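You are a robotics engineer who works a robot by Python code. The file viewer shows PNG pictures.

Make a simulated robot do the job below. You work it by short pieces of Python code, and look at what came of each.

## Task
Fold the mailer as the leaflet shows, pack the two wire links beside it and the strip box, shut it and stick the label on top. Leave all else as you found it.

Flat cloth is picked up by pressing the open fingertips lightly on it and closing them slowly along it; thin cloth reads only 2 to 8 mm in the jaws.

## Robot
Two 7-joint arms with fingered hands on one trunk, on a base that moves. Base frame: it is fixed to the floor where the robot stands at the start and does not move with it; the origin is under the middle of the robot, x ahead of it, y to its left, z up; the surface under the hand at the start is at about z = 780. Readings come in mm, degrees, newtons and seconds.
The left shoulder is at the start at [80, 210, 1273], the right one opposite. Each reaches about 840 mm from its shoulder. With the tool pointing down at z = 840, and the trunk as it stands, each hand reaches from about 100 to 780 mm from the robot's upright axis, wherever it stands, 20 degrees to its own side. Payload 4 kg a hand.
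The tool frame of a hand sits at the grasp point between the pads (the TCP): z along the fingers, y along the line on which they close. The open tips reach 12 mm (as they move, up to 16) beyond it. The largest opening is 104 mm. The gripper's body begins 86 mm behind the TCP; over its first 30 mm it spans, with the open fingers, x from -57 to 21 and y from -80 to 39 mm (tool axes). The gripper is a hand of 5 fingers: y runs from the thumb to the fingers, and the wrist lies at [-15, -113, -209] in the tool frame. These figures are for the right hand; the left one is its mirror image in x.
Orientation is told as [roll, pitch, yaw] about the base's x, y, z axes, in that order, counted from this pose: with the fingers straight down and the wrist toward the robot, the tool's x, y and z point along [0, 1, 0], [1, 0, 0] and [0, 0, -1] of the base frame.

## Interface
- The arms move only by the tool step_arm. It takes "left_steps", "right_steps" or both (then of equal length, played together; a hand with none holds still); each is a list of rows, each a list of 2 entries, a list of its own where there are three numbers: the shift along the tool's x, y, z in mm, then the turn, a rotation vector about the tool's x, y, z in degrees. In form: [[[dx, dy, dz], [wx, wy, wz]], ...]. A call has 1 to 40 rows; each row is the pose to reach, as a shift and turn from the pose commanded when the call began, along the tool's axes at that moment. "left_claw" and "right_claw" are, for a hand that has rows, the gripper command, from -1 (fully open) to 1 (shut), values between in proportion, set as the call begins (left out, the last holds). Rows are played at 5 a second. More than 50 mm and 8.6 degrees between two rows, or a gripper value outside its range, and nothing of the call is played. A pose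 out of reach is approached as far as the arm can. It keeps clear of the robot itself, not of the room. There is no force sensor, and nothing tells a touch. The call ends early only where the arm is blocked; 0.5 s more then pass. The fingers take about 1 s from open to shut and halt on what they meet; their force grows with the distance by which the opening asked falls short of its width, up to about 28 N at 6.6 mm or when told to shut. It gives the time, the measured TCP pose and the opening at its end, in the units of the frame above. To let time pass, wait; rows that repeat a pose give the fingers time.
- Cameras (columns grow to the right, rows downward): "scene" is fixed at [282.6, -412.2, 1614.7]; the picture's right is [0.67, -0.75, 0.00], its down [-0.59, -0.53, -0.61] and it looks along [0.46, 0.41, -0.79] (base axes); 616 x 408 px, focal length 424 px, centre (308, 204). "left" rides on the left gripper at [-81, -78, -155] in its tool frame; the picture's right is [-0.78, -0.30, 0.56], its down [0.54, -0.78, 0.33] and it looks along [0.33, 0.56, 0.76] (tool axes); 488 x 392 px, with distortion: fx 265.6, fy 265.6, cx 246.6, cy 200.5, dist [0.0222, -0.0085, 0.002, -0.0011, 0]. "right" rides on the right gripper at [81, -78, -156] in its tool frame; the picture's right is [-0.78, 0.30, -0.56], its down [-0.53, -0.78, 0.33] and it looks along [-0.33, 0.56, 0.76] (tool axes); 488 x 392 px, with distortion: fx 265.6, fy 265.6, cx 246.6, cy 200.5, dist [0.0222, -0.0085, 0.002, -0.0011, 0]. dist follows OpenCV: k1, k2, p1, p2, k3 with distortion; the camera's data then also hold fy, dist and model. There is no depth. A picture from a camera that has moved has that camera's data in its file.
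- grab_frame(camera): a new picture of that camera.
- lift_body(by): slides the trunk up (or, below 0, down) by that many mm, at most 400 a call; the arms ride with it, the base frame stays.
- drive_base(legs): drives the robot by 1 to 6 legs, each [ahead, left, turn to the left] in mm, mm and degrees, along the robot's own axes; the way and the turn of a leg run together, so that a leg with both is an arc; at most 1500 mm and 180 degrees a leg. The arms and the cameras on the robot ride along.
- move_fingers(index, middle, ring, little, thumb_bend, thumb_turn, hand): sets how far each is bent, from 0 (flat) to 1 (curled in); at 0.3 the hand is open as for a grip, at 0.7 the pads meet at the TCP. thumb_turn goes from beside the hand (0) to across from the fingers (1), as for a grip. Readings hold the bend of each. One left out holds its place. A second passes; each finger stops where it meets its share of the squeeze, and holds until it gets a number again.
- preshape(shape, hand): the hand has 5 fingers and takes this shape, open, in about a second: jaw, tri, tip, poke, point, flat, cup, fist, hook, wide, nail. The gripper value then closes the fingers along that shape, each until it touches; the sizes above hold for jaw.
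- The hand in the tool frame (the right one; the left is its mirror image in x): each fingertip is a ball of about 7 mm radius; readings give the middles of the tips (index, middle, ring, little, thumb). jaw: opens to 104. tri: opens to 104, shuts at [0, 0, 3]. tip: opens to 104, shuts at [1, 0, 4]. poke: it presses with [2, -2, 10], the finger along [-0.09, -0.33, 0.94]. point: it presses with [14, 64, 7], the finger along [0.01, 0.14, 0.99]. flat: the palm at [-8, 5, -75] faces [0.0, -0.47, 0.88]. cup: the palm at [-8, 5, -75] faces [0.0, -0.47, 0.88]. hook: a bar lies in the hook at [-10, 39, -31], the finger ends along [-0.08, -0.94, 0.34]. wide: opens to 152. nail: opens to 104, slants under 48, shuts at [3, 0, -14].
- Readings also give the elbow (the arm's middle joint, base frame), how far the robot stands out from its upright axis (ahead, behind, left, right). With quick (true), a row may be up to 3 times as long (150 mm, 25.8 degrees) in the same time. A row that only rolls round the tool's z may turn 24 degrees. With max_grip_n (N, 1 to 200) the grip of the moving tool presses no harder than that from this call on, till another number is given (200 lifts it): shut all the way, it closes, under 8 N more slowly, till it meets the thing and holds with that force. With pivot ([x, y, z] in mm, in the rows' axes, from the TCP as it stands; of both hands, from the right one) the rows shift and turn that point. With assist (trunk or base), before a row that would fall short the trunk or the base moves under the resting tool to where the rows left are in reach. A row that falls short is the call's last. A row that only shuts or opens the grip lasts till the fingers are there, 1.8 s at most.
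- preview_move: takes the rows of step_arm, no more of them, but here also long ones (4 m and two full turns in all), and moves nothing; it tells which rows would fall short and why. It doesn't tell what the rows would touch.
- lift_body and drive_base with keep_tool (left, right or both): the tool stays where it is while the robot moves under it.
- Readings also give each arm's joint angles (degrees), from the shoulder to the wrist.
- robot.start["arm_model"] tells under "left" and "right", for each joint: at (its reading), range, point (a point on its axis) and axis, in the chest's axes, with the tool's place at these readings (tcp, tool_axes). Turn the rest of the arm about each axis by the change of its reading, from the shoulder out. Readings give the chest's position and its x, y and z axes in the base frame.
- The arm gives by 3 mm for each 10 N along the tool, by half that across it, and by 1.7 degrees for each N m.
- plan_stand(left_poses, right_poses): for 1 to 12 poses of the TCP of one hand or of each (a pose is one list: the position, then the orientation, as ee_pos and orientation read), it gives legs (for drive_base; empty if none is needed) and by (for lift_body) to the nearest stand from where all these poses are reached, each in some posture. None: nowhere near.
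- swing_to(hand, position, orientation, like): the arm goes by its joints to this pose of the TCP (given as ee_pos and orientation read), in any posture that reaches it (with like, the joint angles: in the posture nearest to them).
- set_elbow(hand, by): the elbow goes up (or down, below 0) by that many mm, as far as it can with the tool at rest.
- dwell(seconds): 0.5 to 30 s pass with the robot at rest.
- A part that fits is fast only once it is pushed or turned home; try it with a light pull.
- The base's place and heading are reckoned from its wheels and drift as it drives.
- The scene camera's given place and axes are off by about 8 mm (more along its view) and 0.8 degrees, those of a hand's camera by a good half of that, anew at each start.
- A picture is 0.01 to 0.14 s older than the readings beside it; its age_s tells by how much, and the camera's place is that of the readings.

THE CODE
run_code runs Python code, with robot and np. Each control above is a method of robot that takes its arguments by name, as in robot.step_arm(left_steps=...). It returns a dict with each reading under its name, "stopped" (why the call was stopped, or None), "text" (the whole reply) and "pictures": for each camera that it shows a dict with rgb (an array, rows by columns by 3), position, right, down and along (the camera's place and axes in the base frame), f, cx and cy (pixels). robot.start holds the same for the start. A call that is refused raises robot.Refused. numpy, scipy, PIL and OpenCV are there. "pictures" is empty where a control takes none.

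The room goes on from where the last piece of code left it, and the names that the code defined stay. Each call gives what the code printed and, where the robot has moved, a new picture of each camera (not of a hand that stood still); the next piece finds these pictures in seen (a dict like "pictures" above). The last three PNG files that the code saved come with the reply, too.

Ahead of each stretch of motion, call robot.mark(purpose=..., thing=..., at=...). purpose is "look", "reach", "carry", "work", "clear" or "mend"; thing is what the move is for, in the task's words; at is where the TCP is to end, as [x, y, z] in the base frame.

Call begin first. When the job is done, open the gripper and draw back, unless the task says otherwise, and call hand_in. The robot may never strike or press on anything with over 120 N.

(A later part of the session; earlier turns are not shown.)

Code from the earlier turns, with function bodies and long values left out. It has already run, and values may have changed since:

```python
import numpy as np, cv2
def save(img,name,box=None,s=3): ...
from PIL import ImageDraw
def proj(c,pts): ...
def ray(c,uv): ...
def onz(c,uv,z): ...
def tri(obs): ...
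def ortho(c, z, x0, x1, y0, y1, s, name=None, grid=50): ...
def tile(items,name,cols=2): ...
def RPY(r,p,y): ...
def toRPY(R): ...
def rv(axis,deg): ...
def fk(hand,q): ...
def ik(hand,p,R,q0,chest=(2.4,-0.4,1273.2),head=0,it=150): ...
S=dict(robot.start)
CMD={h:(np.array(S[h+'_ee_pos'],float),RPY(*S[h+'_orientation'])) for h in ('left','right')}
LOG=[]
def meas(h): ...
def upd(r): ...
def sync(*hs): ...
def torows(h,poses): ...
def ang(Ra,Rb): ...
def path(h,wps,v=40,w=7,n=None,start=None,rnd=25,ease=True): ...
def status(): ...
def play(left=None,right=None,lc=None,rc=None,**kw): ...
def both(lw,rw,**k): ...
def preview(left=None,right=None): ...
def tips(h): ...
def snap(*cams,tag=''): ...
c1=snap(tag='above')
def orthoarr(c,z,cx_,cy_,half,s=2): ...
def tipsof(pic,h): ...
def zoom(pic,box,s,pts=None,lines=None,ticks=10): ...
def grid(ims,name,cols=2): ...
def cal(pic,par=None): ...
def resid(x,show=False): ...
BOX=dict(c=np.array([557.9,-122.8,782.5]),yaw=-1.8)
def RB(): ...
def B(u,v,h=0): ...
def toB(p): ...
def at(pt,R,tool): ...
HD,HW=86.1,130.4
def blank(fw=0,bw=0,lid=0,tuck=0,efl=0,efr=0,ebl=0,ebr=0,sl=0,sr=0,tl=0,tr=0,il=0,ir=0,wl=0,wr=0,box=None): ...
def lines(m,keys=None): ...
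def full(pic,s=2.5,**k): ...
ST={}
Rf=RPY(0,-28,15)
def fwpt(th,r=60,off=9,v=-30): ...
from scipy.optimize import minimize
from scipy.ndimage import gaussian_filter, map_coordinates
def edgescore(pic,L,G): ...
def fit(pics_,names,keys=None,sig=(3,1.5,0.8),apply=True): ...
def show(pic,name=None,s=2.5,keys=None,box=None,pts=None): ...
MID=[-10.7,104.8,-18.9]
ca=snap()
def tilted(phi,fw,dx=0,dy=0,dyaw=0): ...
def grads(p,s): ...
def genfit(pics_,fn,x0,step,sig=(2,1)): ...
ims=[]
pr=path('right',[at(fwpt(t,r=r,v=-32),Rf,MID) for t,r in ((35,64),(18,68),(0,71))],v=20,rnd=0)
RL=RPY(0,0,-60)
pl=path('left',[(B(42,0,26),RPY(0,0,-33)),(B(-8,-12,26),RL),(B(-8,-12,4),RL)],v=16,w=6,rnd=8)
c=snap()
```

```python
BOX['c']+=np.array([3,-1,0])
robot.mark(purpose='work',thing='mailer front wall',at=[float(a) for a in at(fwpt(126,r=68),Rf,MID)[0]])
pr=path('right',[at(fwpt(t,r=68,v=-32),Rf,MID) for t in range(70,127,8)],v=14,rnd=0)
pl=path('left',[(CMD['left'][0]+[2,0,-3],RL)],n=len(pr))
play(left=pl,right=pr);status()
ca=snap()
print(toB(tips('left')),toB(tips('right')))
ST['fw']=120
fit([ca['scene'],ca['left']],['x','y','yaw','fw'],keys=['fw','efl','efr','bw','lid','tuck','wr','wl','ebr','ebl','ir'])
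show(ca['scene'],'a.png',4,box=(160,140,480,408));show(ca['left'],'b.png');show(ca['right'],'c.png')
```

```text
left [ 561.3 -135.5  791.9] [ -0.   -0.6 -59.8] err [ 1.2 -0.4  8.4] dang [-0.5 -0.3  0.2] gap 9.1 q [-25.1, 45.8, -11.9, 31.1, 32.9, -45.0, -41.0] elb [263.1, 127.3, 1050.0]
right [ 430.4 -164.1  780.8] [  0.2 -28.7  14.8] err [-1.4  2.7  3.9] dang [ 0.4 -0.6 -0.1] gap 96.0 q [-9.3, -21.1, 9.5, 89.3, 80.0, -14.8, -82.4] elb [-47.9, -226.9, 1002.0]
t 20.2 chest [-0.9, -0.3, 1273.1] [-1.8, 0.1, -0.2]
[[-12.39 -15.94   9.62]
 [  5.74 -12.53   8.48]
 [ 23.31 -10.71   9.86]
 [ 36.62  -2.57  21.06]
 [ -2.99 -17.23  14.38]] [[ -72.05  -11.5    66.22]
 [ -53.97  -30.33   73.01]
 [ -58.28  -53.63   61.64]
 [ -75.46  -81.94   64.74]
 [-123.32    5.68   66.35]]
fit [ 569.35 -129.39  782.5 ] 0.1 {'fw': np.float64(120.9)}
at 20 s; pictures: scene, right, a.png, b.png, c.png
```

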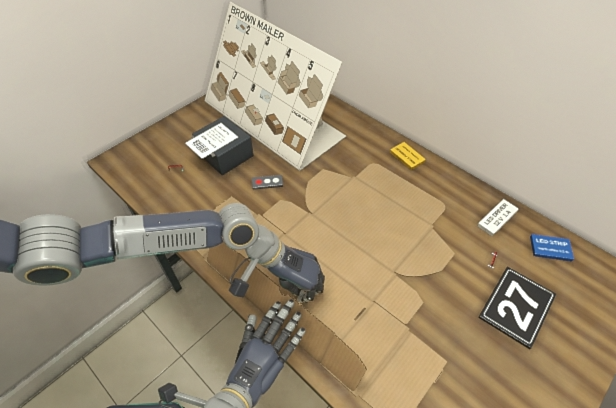

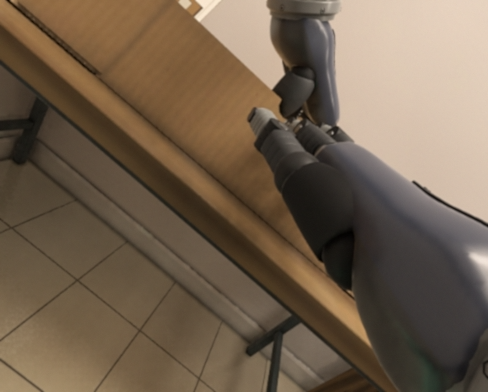

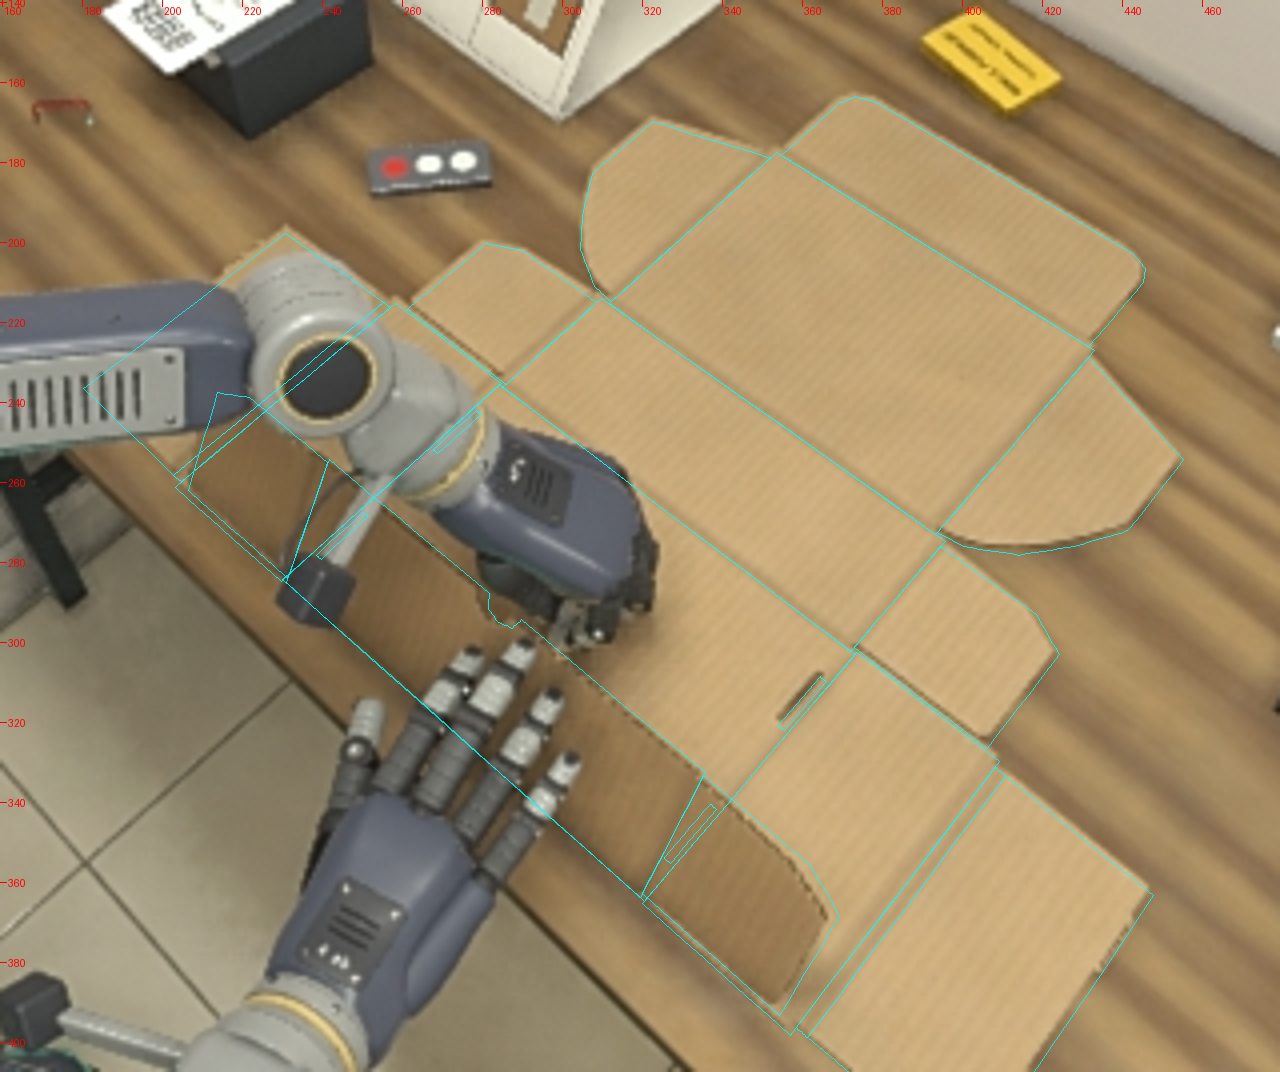

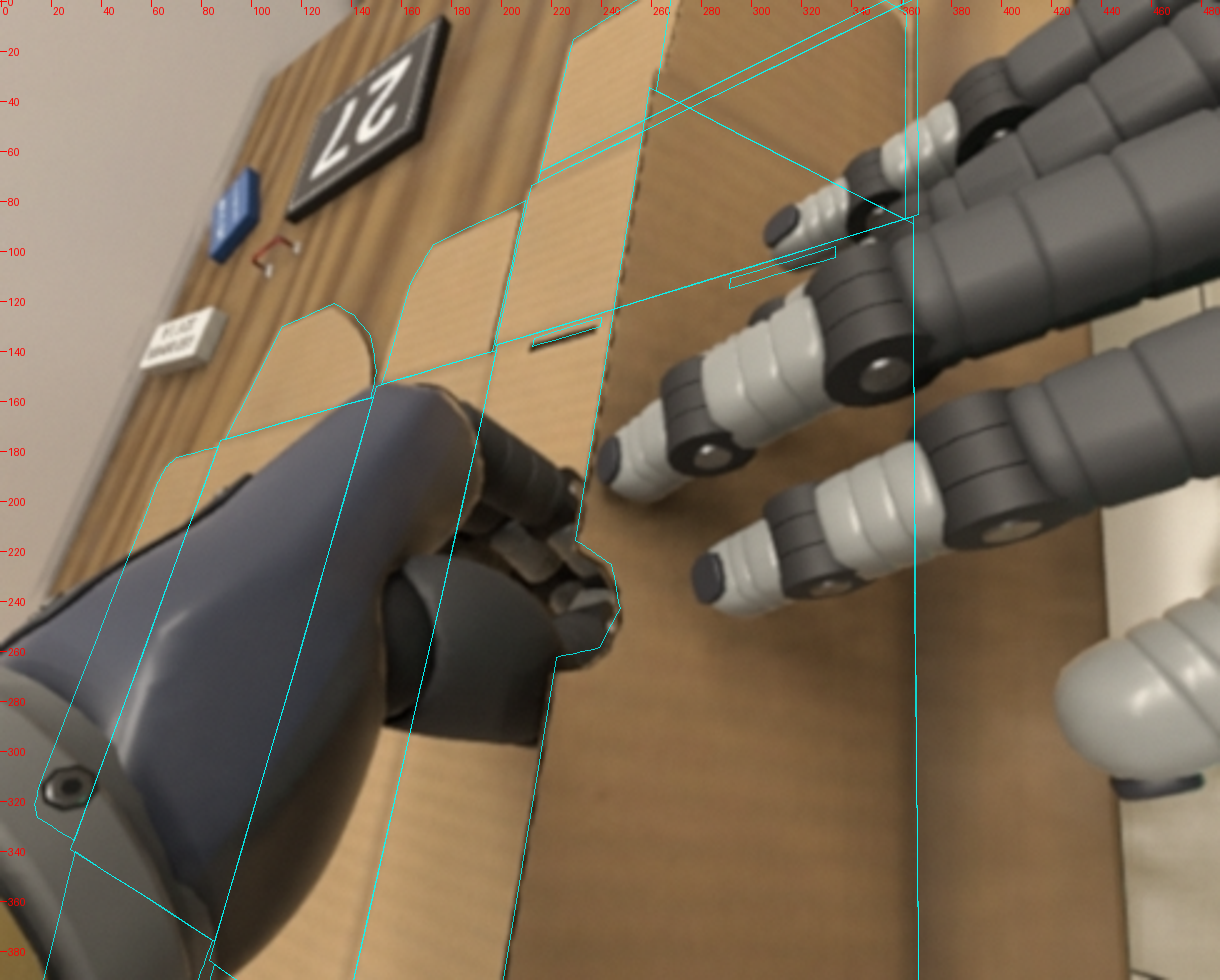

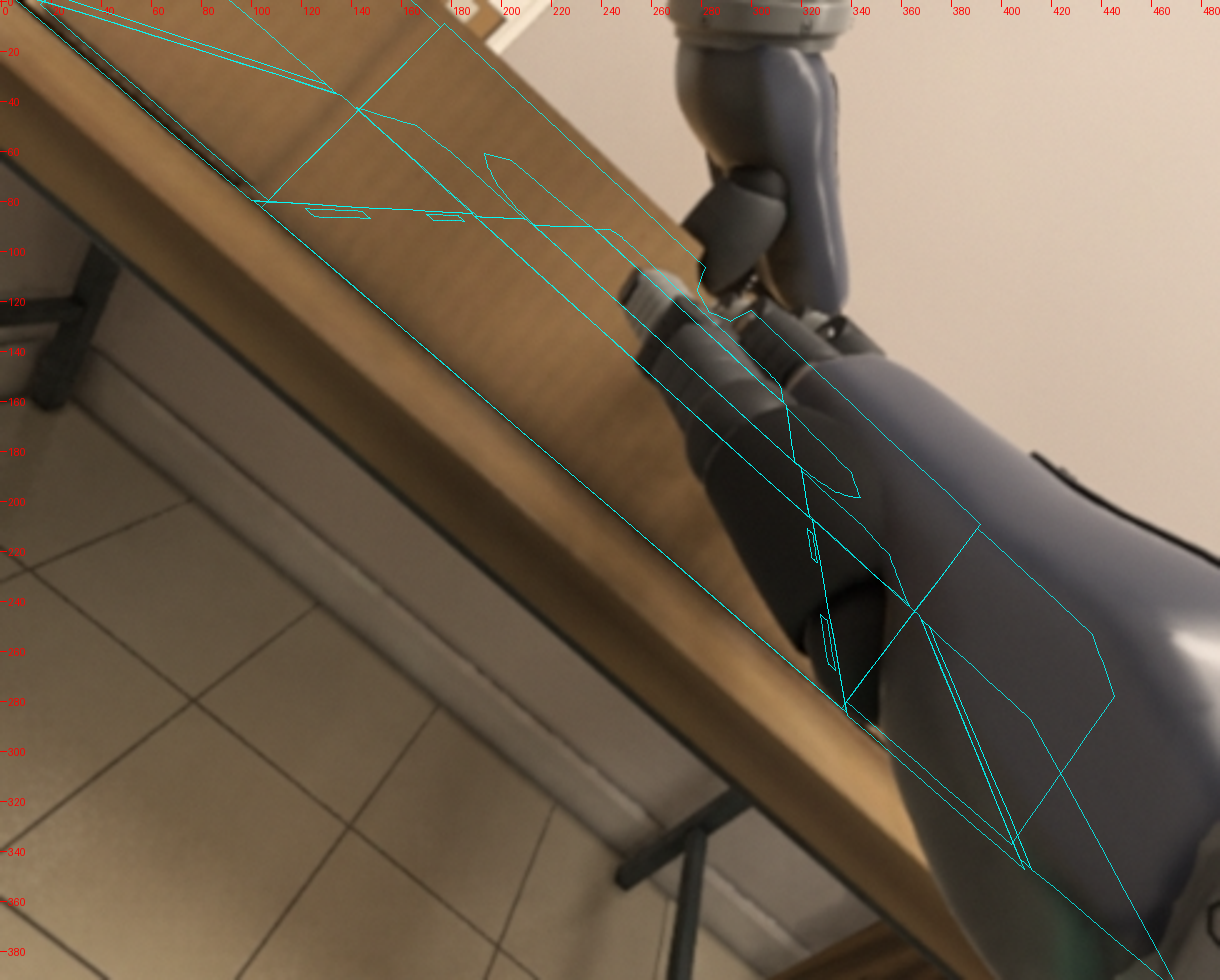

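```python
robot.mark(purpose='clear',thing='mailer front wall',at=[float(a) for a in at(fwpt(58,r=68),Rf,MID)[0]])
play(right=path('right',[at(fwpt(t,r=68,v=-30),Rf,MID) for t in (110,95,80,68,58)],v=22,rnd=0));status()
c=snap()
print(toB(tips('right')))
best=None
for f0 in (65,80,95):
    ST['fw']=f0
    fit([c['scene'],c['left']],['fw'],keys=['fw','efl','efr'],apply=False)
full(c['scene']).save('a.png');full(c['left']).save('b.png')
```

```text
left [ 561.3 -135.9  791.6] [  0.   -0.5 -59.9] err [ 1.2 -0.8  8.1] dang [-0.4 -0.3  0.1] gap 9.2 q [-25.1, 45.9, -11.8, 31.0, 33.0, -45.0, -41.0] elb [265.1, 130.0, 1050.1]
right [ 353.5 -168.5  771. ] [ -0.  -28.2  15. ] err [-2.6  2.4  1.5] dang [ 0.1 -0.2 -0. ] gap 96.0 q [0.8, -33.7, 5.2, 93.6, 103.2, -20.0, -109.9] elb [-103.5, -206.4, 1036.8]
t 22.3 chest [-0.4, -0.3, 1273.0] [-1.8, 0.1, -0.2]
[[-148.79   -8.97   55.76]
 [-132.02  -27.38   55.1 ]
 [-134.73  -51.69   55.56]
 [-154.09  -79.3    53.75]
 [-199.81    8.91   56.18]]
fit [ 569.35 -129.39  782.5 ] 0.1 {'fw': np.float64(63.7)}
fit [ 569.35 -129.39  782.5 ] 0.1 {'fw': np.float64(79.3)}
fit [ 569.35 -129.39  782.5 ] 0.1 {'fw': np.float64(79.3)}
at 22 s; pictures: scene, right, a.png, b.png
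```

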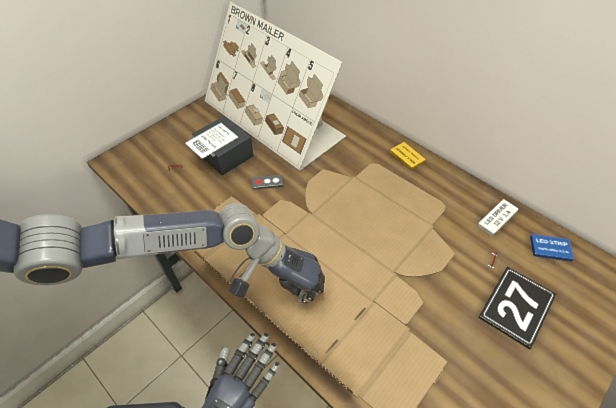

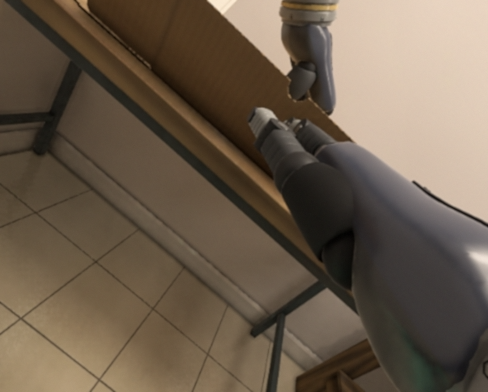

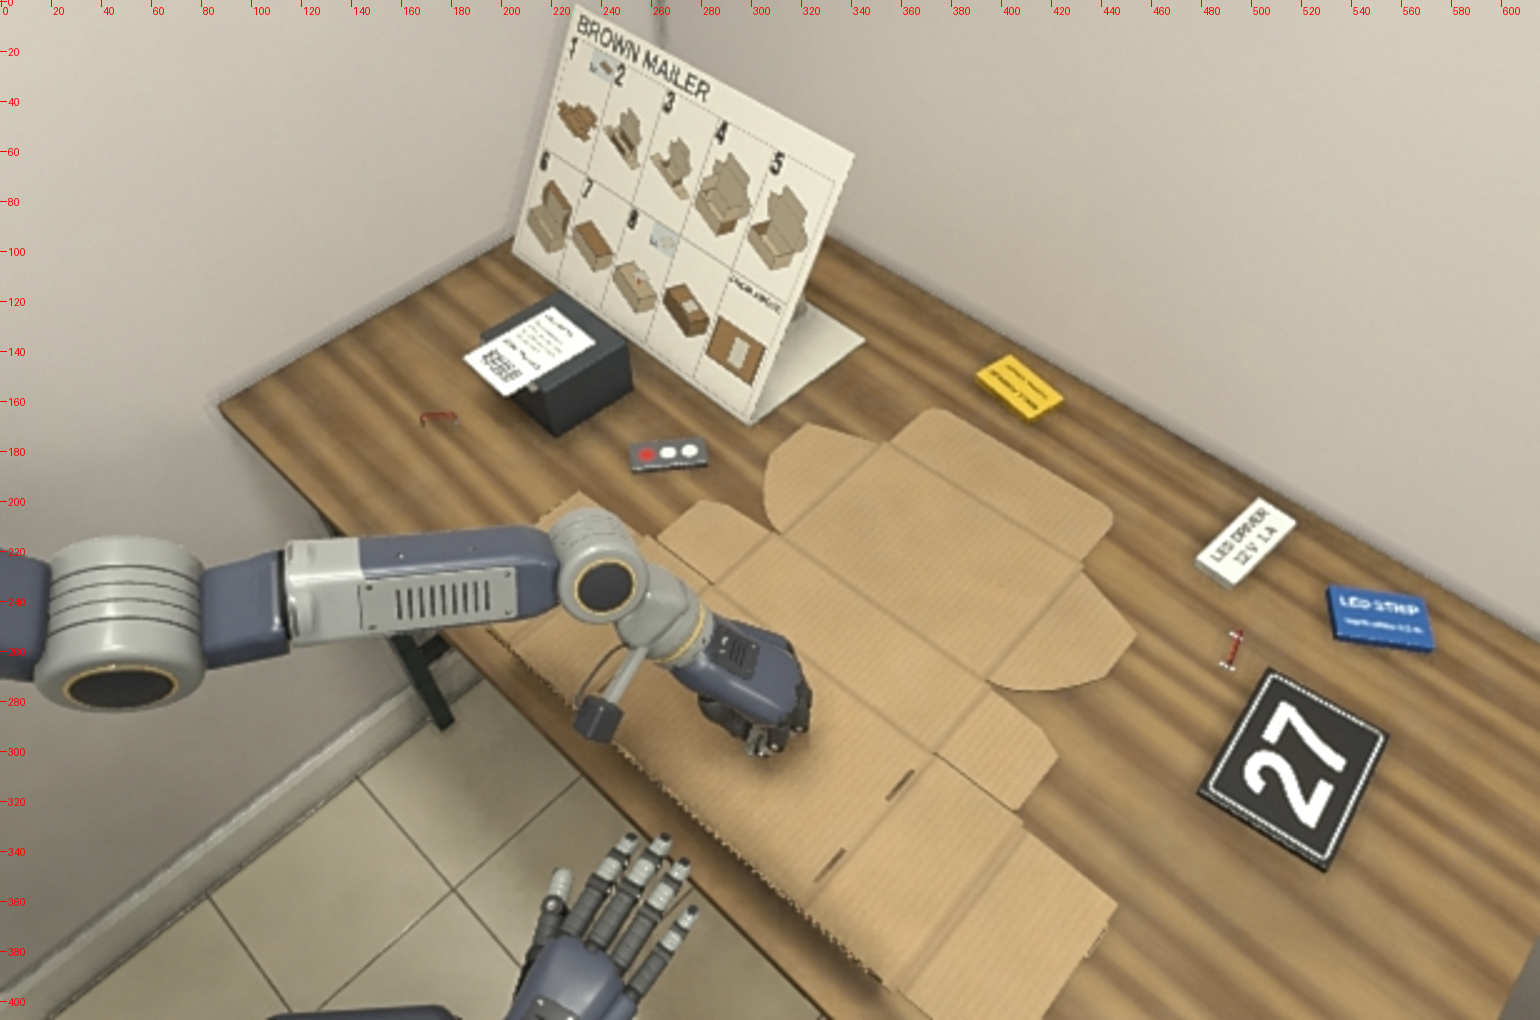

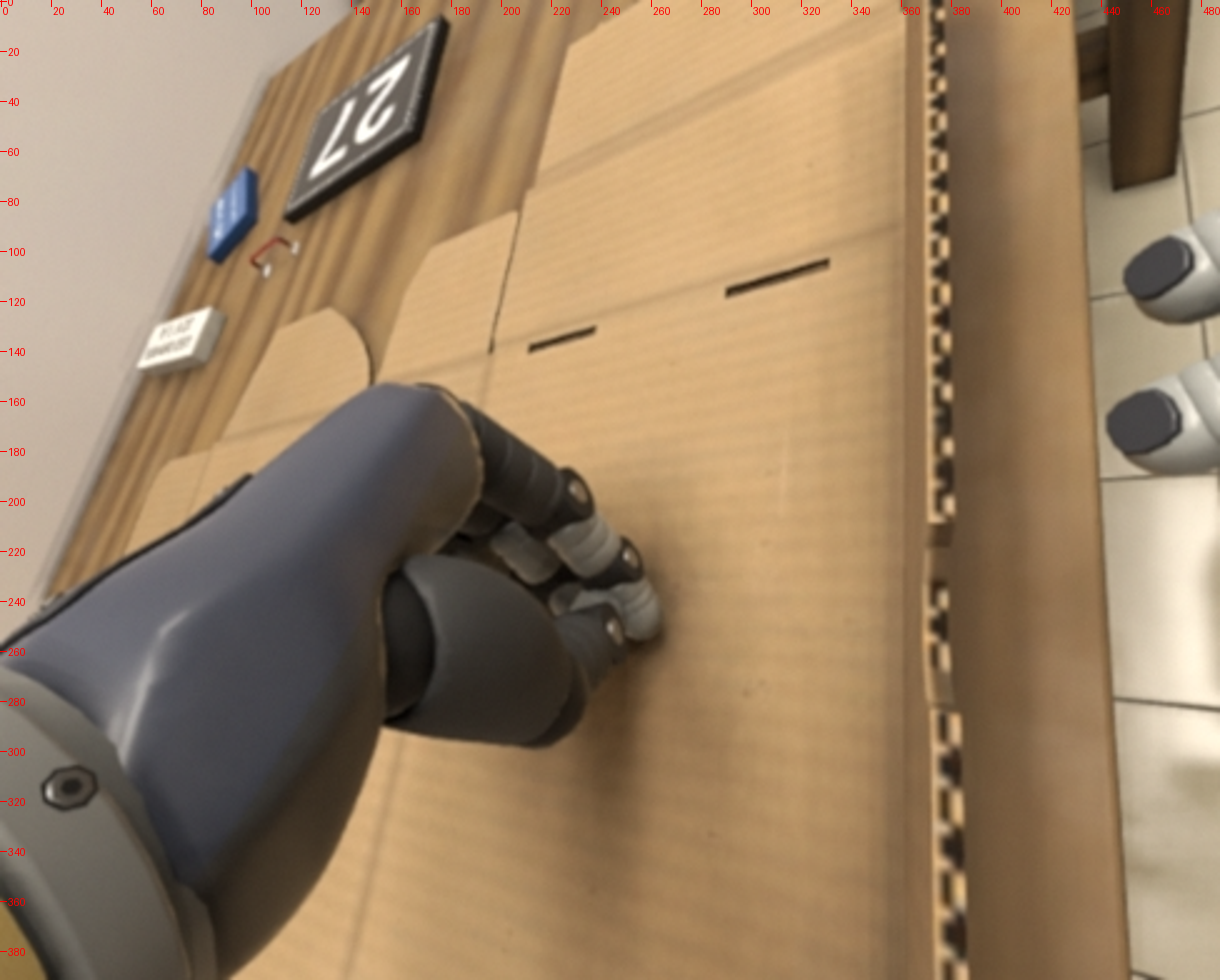

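```python
ST['fw']=79.3
MCP=np.array([[9,26,-63],[-10,28,-60],[-28,26,-62],[-46,18,-66.]])
FL=[78,87,80,63]
def seg(a,b,ra,rb,step=7):
    a=np.array(a,float);b=np.array(b,float);n=max(2,int(np.linalg.norm(b-a)/step)+1)
    t=np.linspace(0,1,n)[:,None];return np.hstack([a+(b-a)*t,ra+(rb-ra)*t])
def handmodel(ft):
    """right-hand spheres in the tool frame from fingertip positions (right-hand convention)"""
    P_={}
    for i,n in enumerate(['index','middle','ring','little']):
        a=MCP[i];b=np.array(ft[i],float);d=b-a;D=np.linalg.norm(d);L=FL[i]
        hgt=np.sqrt(max(0,(L/2)**2-(D/2)**2))*0.85
        nrm=np.array([0,d[2],-d[1]]);nrm/=np.linalg.norm(nrm)
        m=a+d*0.5+nrm*hgt
        P_[n]=np.vstack([seg(a,m,9.5,8.5),seg(m,b,8.5,7)])
    tb=np.array([4,-24,-88.]);tt=np.array(ft[4],float);d=tt-tb;D=np.linalg.norm(d)
    side=np.array([tt[0]>20,-1.0*(tt[0]<=20),0.]);nrm=side-d*(side@d)/D**2;nrm/=np.linalg.norm(nrm)
    m=tb+d*0.48+nrm*(12 if D>92 else 16)
    P_['thumb']=np.vstack([seg(tb,m,17,13),seg(m,tt,11,8)])
    pal=[]
    for x0_,x1_ in ((6,-2),(-10,-10),(-26,-20),(-42,-28)):
        pal.append(seg((x0_,20,-72),(x1_,-22,-102),15,19));pal.append(seg((x1_,-22,-102),(x1_*.5-8,-48,-124),19,24))
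    P_['palm']=np.vstack(pal)
    P_['wrist']=np.vstack([seg((-15,-56,-134),(-15,-90,-179),33,36),seg((-15,-113,-209),(-15,-113,-210),48,48)])
    P_['cam']=np.vstack([seg((10,-78,-165),(75,-82,-164),8,8),[[83,-82,-162,21]]])
    return P_
JAW_O=np.array([[6,59,3],[-11,59,4],[-28,60,0],[-43,57,-19],[0,-60,2.]]);JAW_S=np.array([[6,7,4],[-11,7,4],[-27,8,0],[-42,10,-12],[0,-8,3.]])
FLAT=np.array([[11.5,95.7,-25.0],[-10.7,104.8,-18.9],[-32.6,97.7,-24.1],[-54.0,73.3,-32.9],[41.9,56.5,-46.5]])
def jaw(cl): t=(cl+1)/2; return JAW_O*(1-t)+JAW_S*t
def world(h,pose,ft):
    p,R=pose;out={}
    for k,v in handmodel(ft).items():
        q=v[:,:3]*([-1,1,1] if h=='left' else 1); out[k]=np.hstack([p+q@R.T,v[:,3:]])
    return out
def curft(h,s=None): return np.array((s or S)[h+'_fingertips'])*([-1,1,1] if h=='left' else 1)
def drawsph(im,pic,box,s,W,col=(0,255,0,90)):
    d=ImageDraw.Draw(im,'RGBA')
    for k,v in W.items():
        uv=proj(pic,v[:,:3])
        for (u,w_),q in zip(uv,v):
            Z=(q[:3]-pic['position'])@pic['along']
            if Z<60: continue
            r=q[3]*pic['f']/Z*s;x=(u+.5-box[0])*s;y=(w_+.5-box[1])*s
            d.ellipse([x-r,y-r,x+r,y+r],outline=col)
    return im
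def handov(pic,h,box,s):
    s_=pic['S'];pc=cal(pic)
    return drawsph(zoom(pc,box,s,ticks=0),pc,box,s,world(h,(np.array(s_[h+'_ee_pos']),RPY(*s_[h+'_orientation'])),curft(h,s_)))
grid([handov(c['scene'],'left',(200,190,340,320),4),handov(LOG[0],'left',(60,105,240,235),3.1),handov(ca['scene'],'right',(150,278,320,408),3.3),
 handov(c1['right'],'left',(210,0,370,135),3.5),handov(c['right'],'left',(230,0,370,130),4),handov(c1['scene'],'left',(200,180,340,310),4)],'a.png',3)
```

```text
at 22 s; pictures: a.png
```

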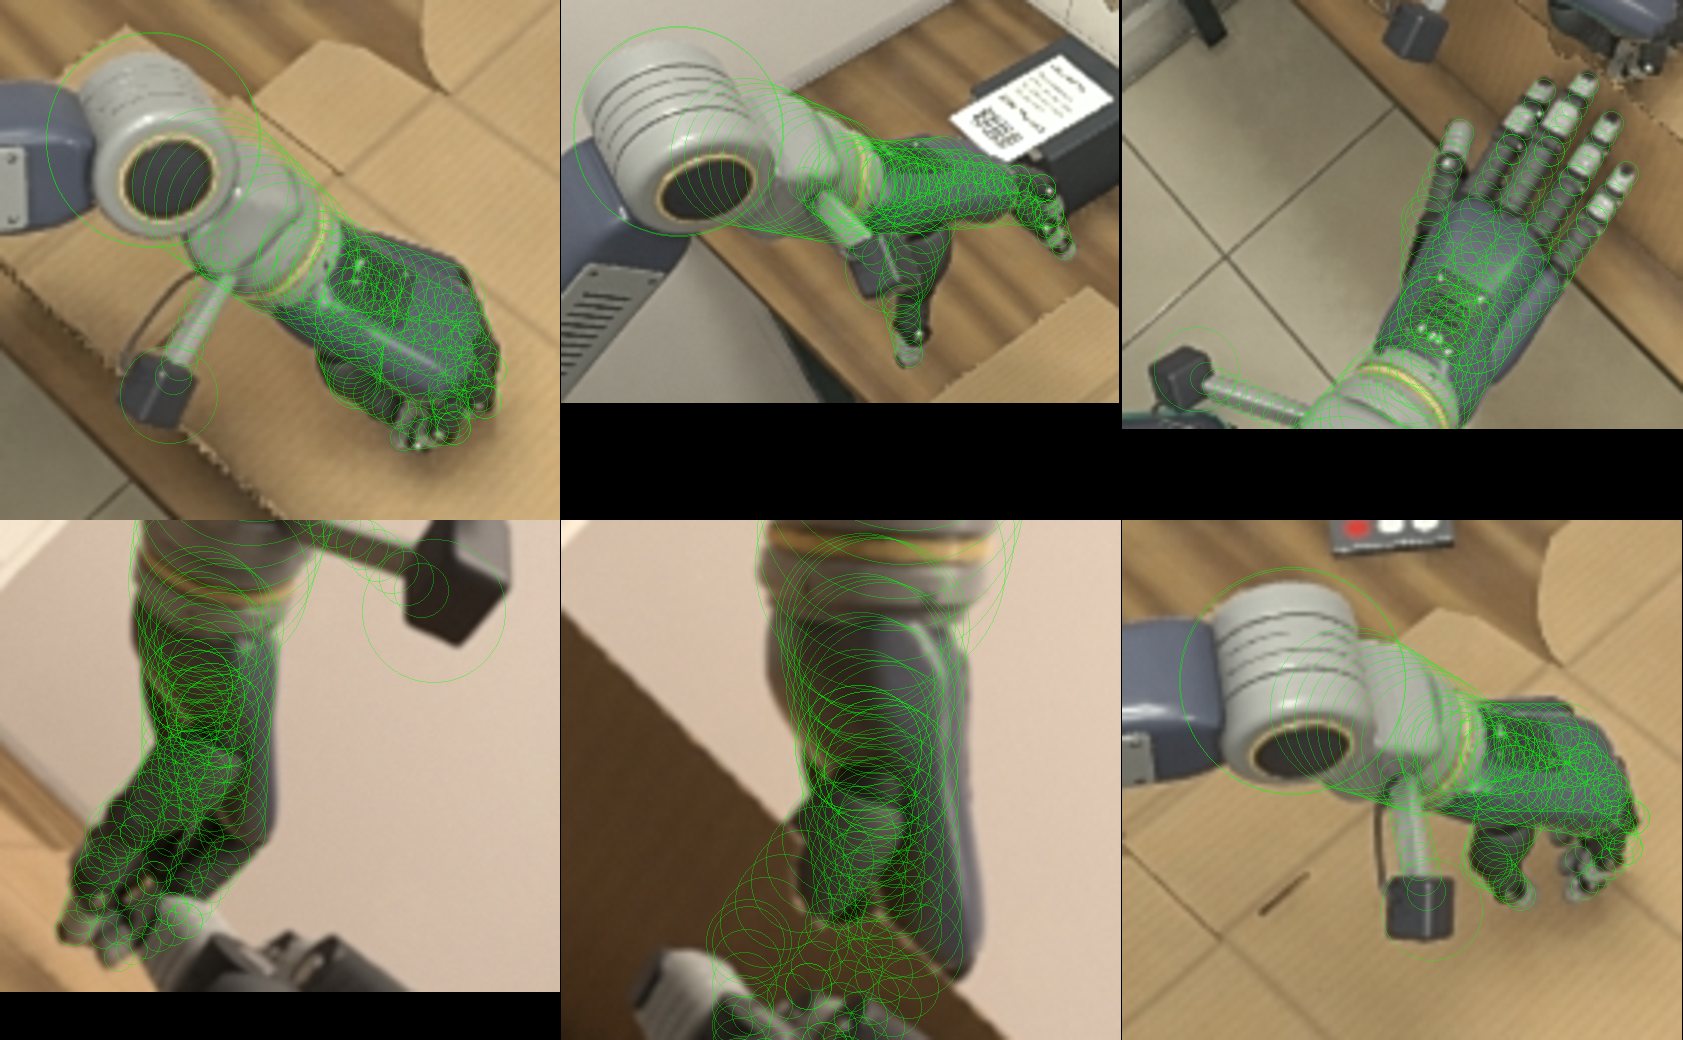

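```python
def pv(h,poses,shift=(0,0,0),short=True):
    t=robot.preview_move(**{h+'_steps':torows(h,[(np.array(p,float)-np.array(shift),R) for p,R in poses])})['text']
    return t.split('\n'+h+' fingertips')[0].split('\nleft fingertips')[0] if short else t
for bx,dz in ((220,-90),(170,-90),(120,-120),(170,0)):
    print(bx,dz,'L',pv('left',[((470,-90,900),RPY(0,0,-20)),((410,-90,840),RPY(0,-10,0)),((420,-90,990),RPY(0,5,0))],(bx,0,dz)))
def palmR(slope,th):
    s=np.radians(slope);f=np.array([0,np.cos(s),-np.sin(s)]);n=np.array([0,np.sin(s),np.cos(s)])
    y=0.883*f-0.469*n;z=0.469*f+0.883*n
    return rv([0,1,0],-th)@np.array([np.cross(y,z),y,z]).T
print(toRPY(palmR(30,0)),toRPY(palmR(12,120)))
for bx,dz in ((220,-90),(170,-90),(120,-120),(170,-150)):
    ch=(2+bx,0,1273+dz);q=[20,30,0,70,-60,-60,0]
    for nm,(p,R) in (('out',at((660,-330,802),palmR(30,0),MCP[1])),('in',at((660,-295,802),palmR(30,0),MCP[1])),('90',at((625,-295,865),palmR(15,90),MCP[1])),('120',at((580,-295,872),palmR(12,120),MCP[1]))):
        best=min((ik('right',p,R,q0,ch) for q0 in (q,[20,30,0,70,60,60,0],[20,30,0,70,90,-60,0],[20,30,0,70,-90,60,0])),key=lambda r:r[1])
        print(bx,dz,nm,np.round(best[0]),round(best[1],1),np.round(best[2]),np.round(best[3]))
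```

```text
220 -90 L left hand would fall short: row 3 (row 3: the arm would meet the robot's body; short by 9.0 mm and 1.0 degrees; the last pose is in reach with the trunk moved by 50.0 mm; with assist the robot looks for a place from which the rows are in reach)
170 -90 L every row is in reach
120 -120 L every row is in reach
170 0 L every row is in reach
[180.    57.97  90.  ] [ 66.13 -18.74  54.02]
220 -90 out [  52.   55.  -98.   16.  -28.  113. -132.] 0.3 [ 438. -416. 1015.] [ 655. -532.  842.]
220 -90 in [  57.   51.  -89.   29.  -39.  106. -125.] 0.1 [ 409. -417.  996.] [ 655. -497.  843.]
220 -90 90 [  65.   55.  -99.   40.  146. -113.  -35.] 0.3 [ 385. -441. 1012.] [ 638. -500.  860.]
220 -90 120 [  77.   54. -100.   53.  136. -109.  -62.] 0.1 [ 337. -453. 1011.] [ 603. -499.  879.]
170 -90 out [  41.   57. -115.    4.   -4.  113. -132.] 15.5 [ 431. -392. 1030.] [ 638. -524.  856.]
170 -90 in [  38.   55.  -90.    4.  -27.  113. -131.] 3.1 [ 432. -377. 1014.] [ 652. -495.  846.]
170 -90 90 [  52.   60. -108.   26.  162. -113.  -39.] 9.5 [ 396. -427. 1038.] [ 632. -499.  866.]
170 -90 120 [  62.   63. -114.   41.  -23.  107.  111.] 0.2 [ 361. -456. 1053.] [ 603. -499.  879.]
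120 -120 out [  38.   60.  -62.    4.  127. -112.   56.] 28.5 [ 391. -380.  997.] [ 625. -517.  867.]
120 -120 in [  31.   61.  116.    4.  -48. -113.   53.] 16.5 [ 437. -331. 1015.] [ 633. -493.  854.]
120 -120 90 [  45.   63. -101.   20.  162. -113.  -34.] 20.8 [ 374. -414. 1019.] [ 622. -498.  872.]
120 -120 120 [  52.   66. -113.   31.  -16.  111.  113.] 0.2 [ 355. -440. 1039.] [ 603. -499.  880.]
170 -150 out [  47.   63. -106.   16.  -13.  113. -125.] 0.3 [ 420. -421.  994.] [ 655. -531.  843.]
170 -150 in [  49.   52.  -57.   29.  -59.  110. -113.] 0.1 [ 386. -394.  930.] [ 655. -497.  843.]
170 -150 90 [  59.   61.  -94.   39.  152. -113.  -27.] 0.3 [ 367. -445.  979.] [ 638. -500.  860.]
170 -150 120 [  70.   54.  -82.   53.  132. -113.  -48.] 0.1 [ 315. -442.  945.] [ 603. -499.  880.]
at 22 s; pictures: scene
```

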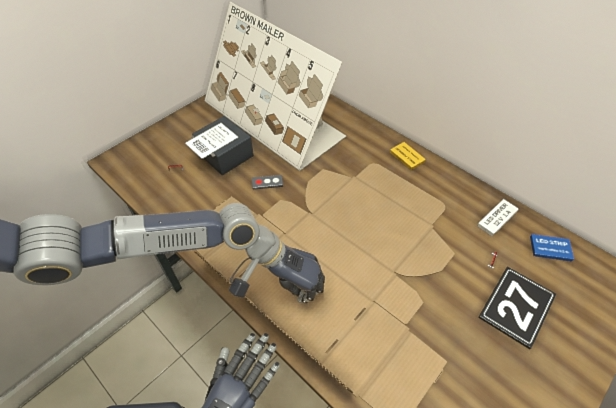

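```python
robot.mark(purpose='reach',thing='mailer back wall',at=[300,-290,900])
pr=path('right',[((325,-195,805),RPY(0,-20,12)),((300,-290,900),RPY(0,3,0))],v=40)
play(right=pr);status()
c=snap()
full(c['right']).save('a.png')
fit([c['scene'],c['left']],['fw'],keys=['fw','efl','efr'],apply=False)
```

```text
left [ 561.3 -135.9  791.6] [  0.   -0.5 -59.9] err [ 1.2 -0.8  8.1] dang [-0.4 -0.3  0.1] gap 9.2 q [-25.1, 45.8, -11.8, 31.1, 33.0, -45.1, -41.0] elb [263.7, 128.6, 1049.6]
right [ 298.9 -288.   901.7] [ 0.   2.8 -0.2] err [-1.1  2.   1.7] dang [-0.  -0.2 -0.2] gap 96.0 q [15.3, -23.4, 17.5, 130.2, 23.3, -77.3, -28.4] elb [-49.6, -166.2, 1002.8]
t 24.6 chest [0.6, -1.3, 1273.3] [-1.8, 0.1, -0.2]
fit [ 569.35 -129.39  782.5 ] 0.1 {'fw': np.float64(79.4)}
at 25 s; pictures: scene, right, a.png
```

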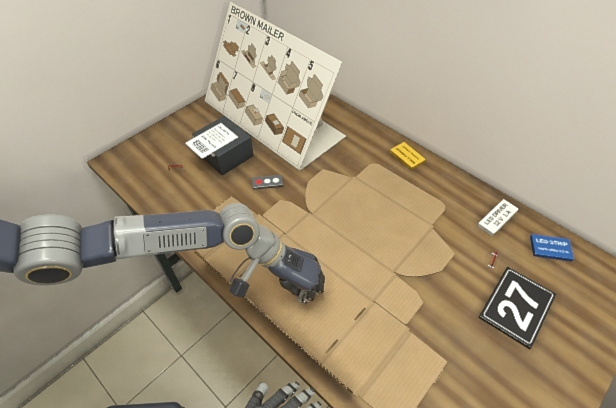

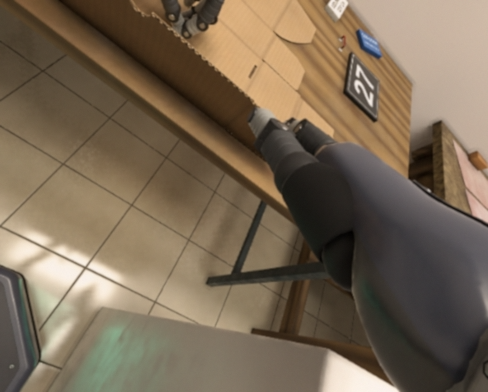

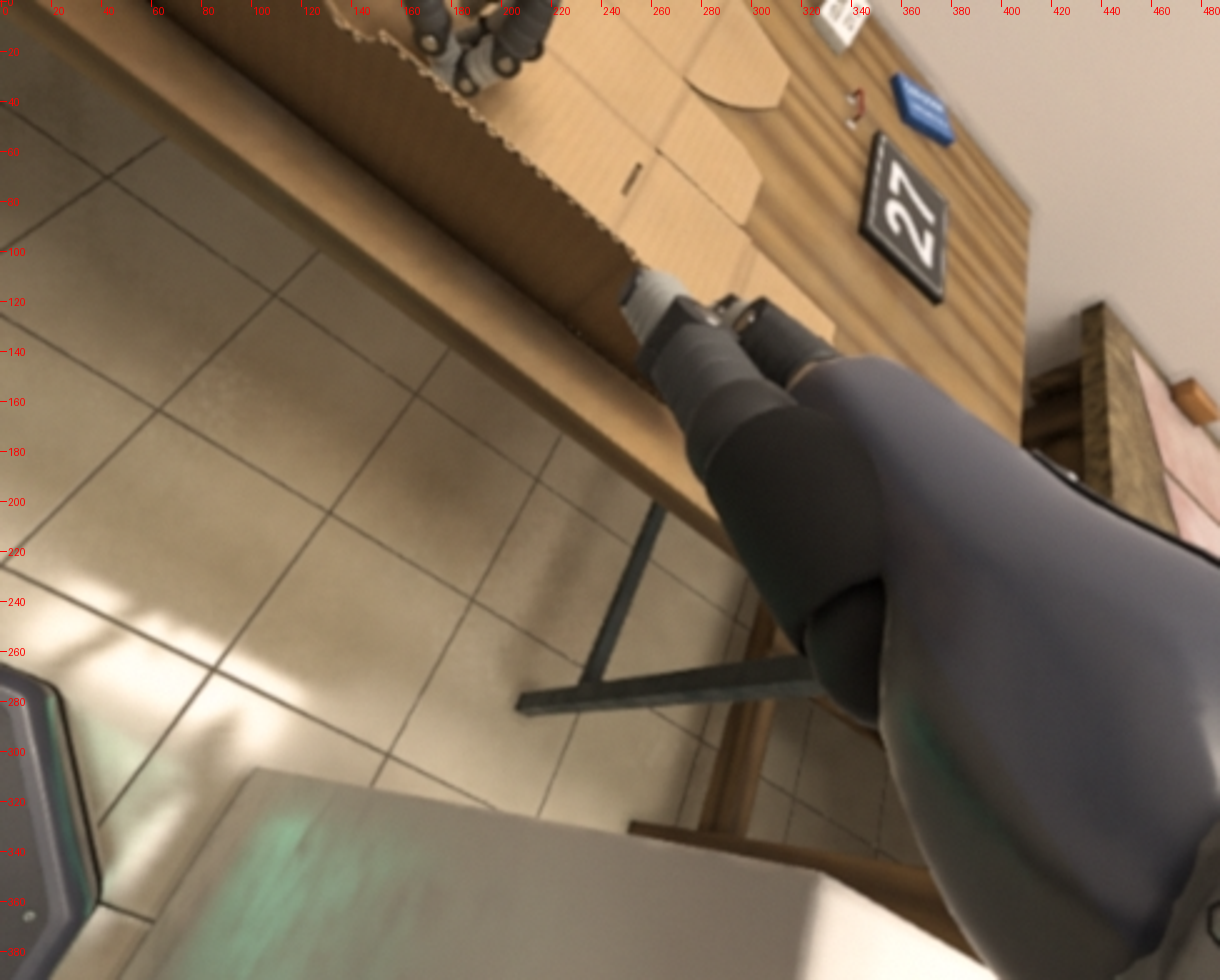

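```python
pc=cal(c['right'])
b=onz(pc,(102,307),0);print('foot',b,onz(pc,(48,390),0))
print(tri([(pc,(102,307)),(cal(LOG[1]),(33,358))]))
for z in (500,600,650,700,750,800,850): print(z,onz(pc,(328,349),z),onz(pc,(398,390),z),onz(pc,(316,390),z))
for z in (60,150,250): print('base',z,onz(pc,(23,273),z),onz(pc,(40,358),z),onz(pc,(18,390),z),onz(pc,(0,264),z))
ortho(pc,780,100,1150,-1100,0,1,'a.png',grid=100)
```

```text
foot [ 249.52 -327.74    0.  ] [  15.35 -319.13    0.  ]
(array([ 250.49, -328.52,  -15.8 ]), [array([-0.2, -0.3]), array([0.1, 0.4])])
500 [ 350.97 -826.05  500.  ] [  339.93 -1140.29   500.  ] [ 253.8  -806.65  500.  ]
600 [ 329.69 -715.08  600.  ] [ 320.65 -972.67  600.  ] [ 250.04 -699.18  600.  ]
650 [ 319.06 -659.59  650.  ] [ 311.   -888.86  650.  ] [ 248.16 -645.44  650.  ]
700 [ 308.42 -604.11  700.  ] [ 301.36 -805.05  700.  ] [ 246.29 -591.7   700.  ]
750 [ 297.78 -548.62  750.  ] [ 291.72 -721.24  750.  ] [ 244.41 -537.97  750.  ]
800 [ 287.15 -493.14  800.  ] [ 282.08 -637.43  800.  ] [ 242.53 -484.23  800.  ]
850 [ 276.51 -437.65  850.  ] [ 272.44 -553.62  850.  ] [ 240.65 -430.5   850.  ]
base 60 [253.05 -88.9   60.  ] [  86.05 -251.62   60.  ] [  12.05 -249.72   60.  ] [252.27 -30.82  60.  ]
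base 150 [251.23 -99.9  150.  ] [  99.34 -247.9   150.  ] [  32.04 -246.17  150.  ] [250.53 -47.08 150.  ]
base 250 [ 249.21 -112.13  250.  ] [ 114.11 -243.76  250.  ] [  54.25 -242.23  250.  ] [248.59 -65.14 250.  ]
at 25 s; pictures: a.png
```

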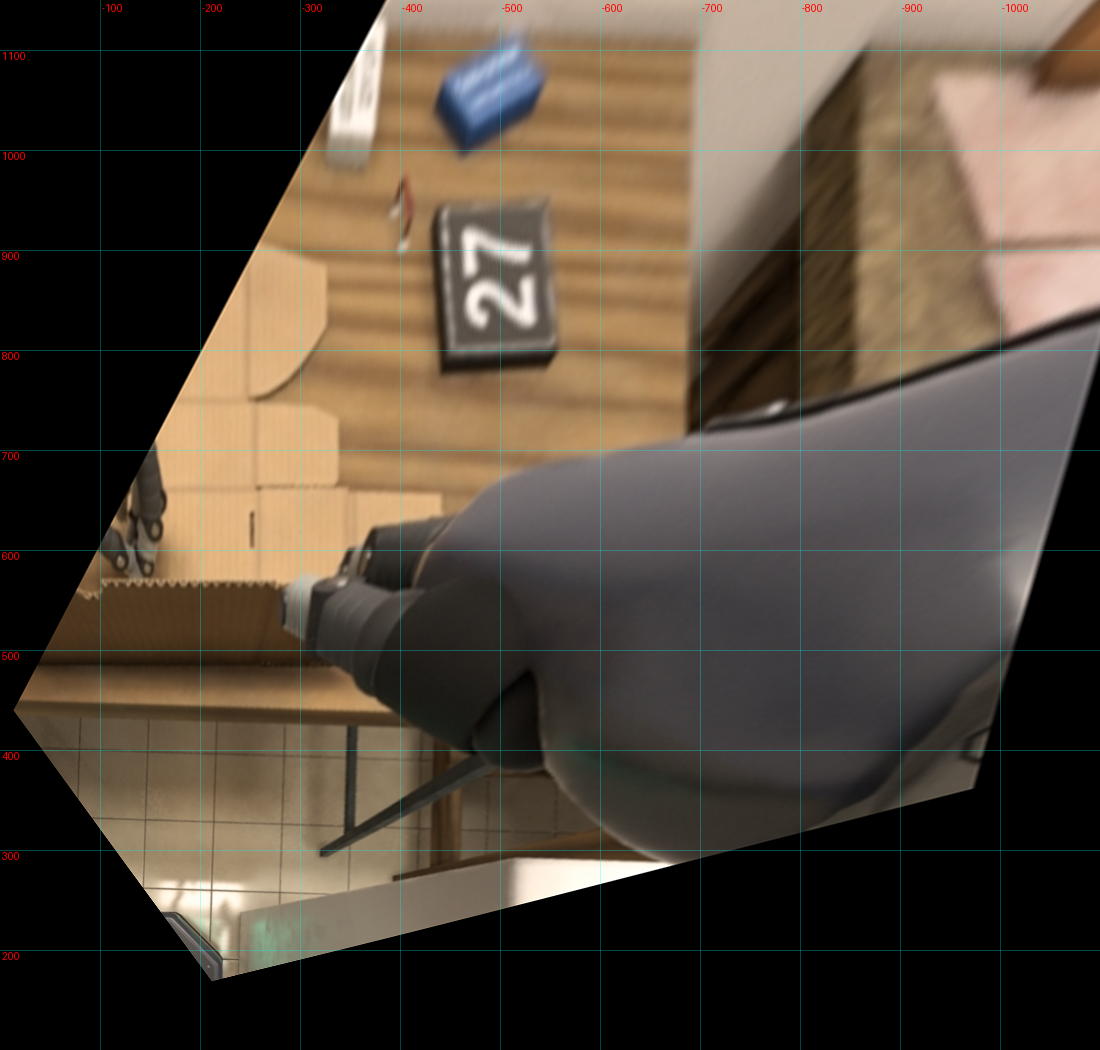

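```python
_hm=handmodel
def handmodel(ft):
    m=_hm(ft); m['palm'][:,:3]+=np.array([1.5,2,-3]); m['palm'][:,3]+=1; return m
def polydist(pts,poly,M):
    Mi=np.linalg.inv(M);q=pts@Mi[:3,:3].T+Mi[:3,3];pl=(poly@Mi[:3,:3].T+Mi[:3,3])[:,:2]
    a=pl[:-1];b=pl[1:];d=b-a
    t=np.clip(((q[:,None,:2]-a)*d).sum(-1)/(d*d).sum(-1),0,1)
    de=np.linalg.norm(q[:,None,:2]-a-t[...,None]*d,axis=-1).min(1)
    cr=((a[:,1]>q[:,None,1])!=(b[:,1]>q[:,None,1]))&(q[:,None,0]<a[:,0]+(q[:,None,1]-a[:,1])*d[:,0]/np.where(d[:,1]==0,1e-9,d[:,1]))
    ins=cr.sum(1)%2==1
    return np.sqrt(np.where(ins,0,de)**2+q[:,2]**2)
ZT=781.
OBST={'cabinet':((-500,-900,0),(255,-322,952)),'table':((443,-690,740),(1120,560,ZT)),'stand':((645,245,780),(795,375,862)),'leaflet':((832,110,780),(1020,540,1130)),'plate':((778,-545,780),(930,-430,794))}
def boxdist(pts,lo,hi):
    lo=np.array(lo);hi=np.array(hi);d=np.maximum(lo-pts,pts-hi)
    return np.linalg.norm(np.maximum(d,0),axis=1)+np.minimum(d.max(1),0)
def clear(W,m=None,thr=8,other=None):
    out=[]
    for k,v in W.items():
        if m:
            for n in m:
                if n[0]=='_' or n.startswith('slot'): continue
                d=(polydist(v[:,:3],m[n],m['_'+n])-v[:,3]-1.5).min()
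                if d<thr: out.append('%s-%s %.0f'%(k,n,d))
        for n,(lo,hi) in OBST.items():
            d=(boxdist(v[:,:3],lo,hi)-v[:,3]).min()
            if d<thr+(20 if n=='cabinet' else 0): out.append('%s-%s %.0f'%(k,n.upper(),d))
        if other:
            for n,w in other.items():
                d=(np.linalg.norm(v[:,None,:3]-w[None,:,:3],axis=-1)-v[:,None,3]-w[None,:,3]).min()
                if d<thr+10: out.append('%s-other.%s %.0f'%(k,n,d))
    return ', '.join(out)
def arm(W,elb,wr,sh=None):
    W=dict(W);W['fore']=seg(elb,wr,48,40,15)
    if sh is not None: W['upper']=seg(sh,elb,50,52,15)
    return W
def bentft(b):
    t=b/0.3; ft=FLAT.copy()
    for i in range(4):
        a=FLAT[i]-MCP[i];c_=JAW_O[i]-MCP[i];d=a*(1-t)+c_*t
        ft[i]=MCP[i]+d/np.linalg.norm(d)*(np.linalg.norm(a)*(1-t)+np.linalg.norm(c_)*t)
    return ft
def lidpose(psi,r,v,slope,tilt,ft,off=9):
    """middle fingertip behind the plane at angle psi about the back crease; tilt>0: fingers point away from the hinge"""
    Rw=RB()@rv([0,1,0],-psi)
    R=Rw@rv([0,0,1],-tilt)@palmR(slope,0)
    return at(B(HD,0,0)+Rw@np.array([r,v,-off]),R,ft[1])
ft=bentft(0.2);print(ft)
for ch in ((232,-25,1213),(252,-25,1193)):
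  q=[40,50,-60,50,-40,100,-120]
  for psi,sl,ti in ((14,30,20),(30,30,15),(50,30,8),(70,30,0),(90,28,-5),(110,28,-10),(129,28,-15)):
    p,R=lidpose(psi,145,-92,sl,ti,ft)
    q,e,el,wr=ik('right',p,R,q,ch)
    fl=16*min(1,psi/45)
    m=blank(fw=79,bw=psi-fl*0.39,lid=fl)
    print(psi,np.round(q),round(e,1),np.round(el),np.round(wr),clear(arm(world('right',(p,R),ft),el,wr),m))
```

```text
[[  7.78  73.23  -3.84]
 [-10.94  76.5   -0.91]
 [-29.6   74.47  -5.82]
 [-46.68  63.17 -22.93]
 [ 41.9   56.5  -46.5 ]]
14 [  38.   44.  -33.   13.  -68.   97. -137.] 0.2 [ 460. -363.  987.] [ 691. -480.  834.] index-lid 0, index-wr -10, middle-lid 0, middle-wr -9, middle-TABLE 4, ring-lid 0, ring-ebr 8, ring-wr -11, ring-TABLE 4, little-bw -3, little-lid -4, little-ebr -6, little-wr -8, thumb-wr -10, palm-ebr -15, palm-wr -15, palm-TABLE 4, wrist-TABLE 4
30 [  41.   44.  -38.   19.  -64.  102. -149.] 0.2 [ 452. -373.  988.] [ 695. -488.  853.] index-lid 1, index-wr -10, middle-lid 0, middle-wr -10, ring-lid -1, ring-wr -9, little-bw 0, little-lid -7, little-ebr 0, little-wr -10, thumb-wr -11, palm-ebr -8, palm-wr -16
50 [  47.   41.  -40.   33.  -66.  107. -160.] 0.2 [ 427. -380.  978.] [ 690. -495.  888.] index-lid 2, index-wr -10, middle-lid 1, middle-wr -9, ring-lid -2, ring-wr -9, little-bw 7, little-lid -7, little-wr -9, thumb-wr -11, palm-ebr 3, palm-wr -18
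70 [  51.   34.  -30.   50.  -79.  113. -170.] 1.2 [ 398. -362.  956.] [ 665. -498.  930.] index-lid 3, index-wr -8, middle-lid 1, middle-wr -11, ring-lid -2, ring-wr -10, little-lid -5, little-wr -9, thumb-wr -12, palm-wr -18
90 [  66.   27.  -40.   70.  -80.  113. -170.] 48.1 [ 348. -352.  940.] [ 612. -494.  967.] index-lid 3, index-wr -4, middle-lid 1, middle-wr -8, ring-lid -1, ring-wr -11, little-lid -4, little-wr -10, thumb-wr -14, palm-wr -16
110 [  86.   21.  -53.   86.  -84.  113. -170.] 108.5 [ 301. -331.  929.] [ 552. -484.  994.] index-lid 3, index-wr -3, middle-lid 1, middle-wr -7, ring-lid -1, ring-wr -10, little-lid -3, little-wr -10, thumb-wr -15, palm-wr -17, fore-CABINET -2
129 [ 105.   18.  -68.   97.  -89.  113. -170.] 178.0 [ 270. -312.  926.] [ 512. -468. 1013.] index-lid 3, index-wr -2, middle-lid 1, middle-wr -5, ring-lid -1, ring-wr -9, little-lid -1, little-wr -10, thumb-wr -14, palm-wr -16, fore-CABINET -30
14 [  45.   37.  -33.   32.  -72.   96. -128.] 0.0 [ 438. -360.  943.] [ 691. -480.  834.] index-lid 0, index-wr -10, middle-lid 0, middle-wr -9, middle-TABLE 4, ring-lid 0, ring-ebr 8, ring-wr -11, ring-TABLE 4, little-bw -3, little-lid -4, little-ebr -6, little-wr -8, thumb-wr -10, palm-ebr -15, palm-wr -15, palm-TABLE 4, wrist-TABLE 4
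30 [  50.   39.  -43.   35.  -63.  100. -141.] 0.2 [ 433. -377.  950.] [ 695. -488.  853.] index-lid 1, index-wr -10, middle-lid 0, middle-wr -10, ring-lid -1, ring-wr -9, little-bw 0, little-lid -7, little-ebr 0, little-wr -10, thumb-wr -11, palm-ebr -8, palm-wr -16
50 [  56.   38.  -48.   45.  -62.  104. -155.] 0.1 [ 416. -389.  951.] [ 690. -495.  888.] index-lid 2, index-wr -10, middle-lid 1, middle-wr -9, ring-lid -2, ring-wr -9, little-bw 7, little-lid -7, little-wr -9, thumb-wr -11, palm-ebr 3, palm-wr -18
70 [  63.   34.  -47.   59.  -69.  109. -166.] 0.3 [ 388. -382.  938.] [ 665. -498.  929.] index-lid 3, index-wr -8, middle-lid 1, middle-wr -11, ring-lid -2, ring-wr -10, little-lid -5, little-wr -9, thumb-wr -12, palm-wr -18
90 [  74.   27.  -47.   75.  -76.  113. -170.] 35.9 [ 351. -359.  921.] [ 616. -495.  962.] index-lid 3, index-wr -4, middle-lid 1, middle-wr -8, ring-lid -1, ring-wr -11, little-lid -4, little-wr -10, thumb-wr -14, palm-wr -16
110 [  93.   22.  -59.   90.  -80.  113. -170.] 97.9 [ 307. -334.  911.] [ 555. -486.  989.] index-lid 3, index-wr -3, middle-lid 1, middle-wr -7, ring-lid -1, ring-wr -10, little-lid -3, little-wr -10, thumb-wr -15, palm-wr -17, fore-CABINET 4
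129 [ 105.   19.  -67.  100.  -86.  113. -170.] 168.2 [ 289. -315.  907.] [ 527. -466. 1011.] index-lid 3, index-wr -2, middle-lid 1, middle-wr -5, ring-lid -1, ring-wr -9, little-lid -1, little-wr -10, thumb-wr -14, palm-wr -16, fore-CABINET -13
at 25 s; pictures: none, as the robot has not moved
```

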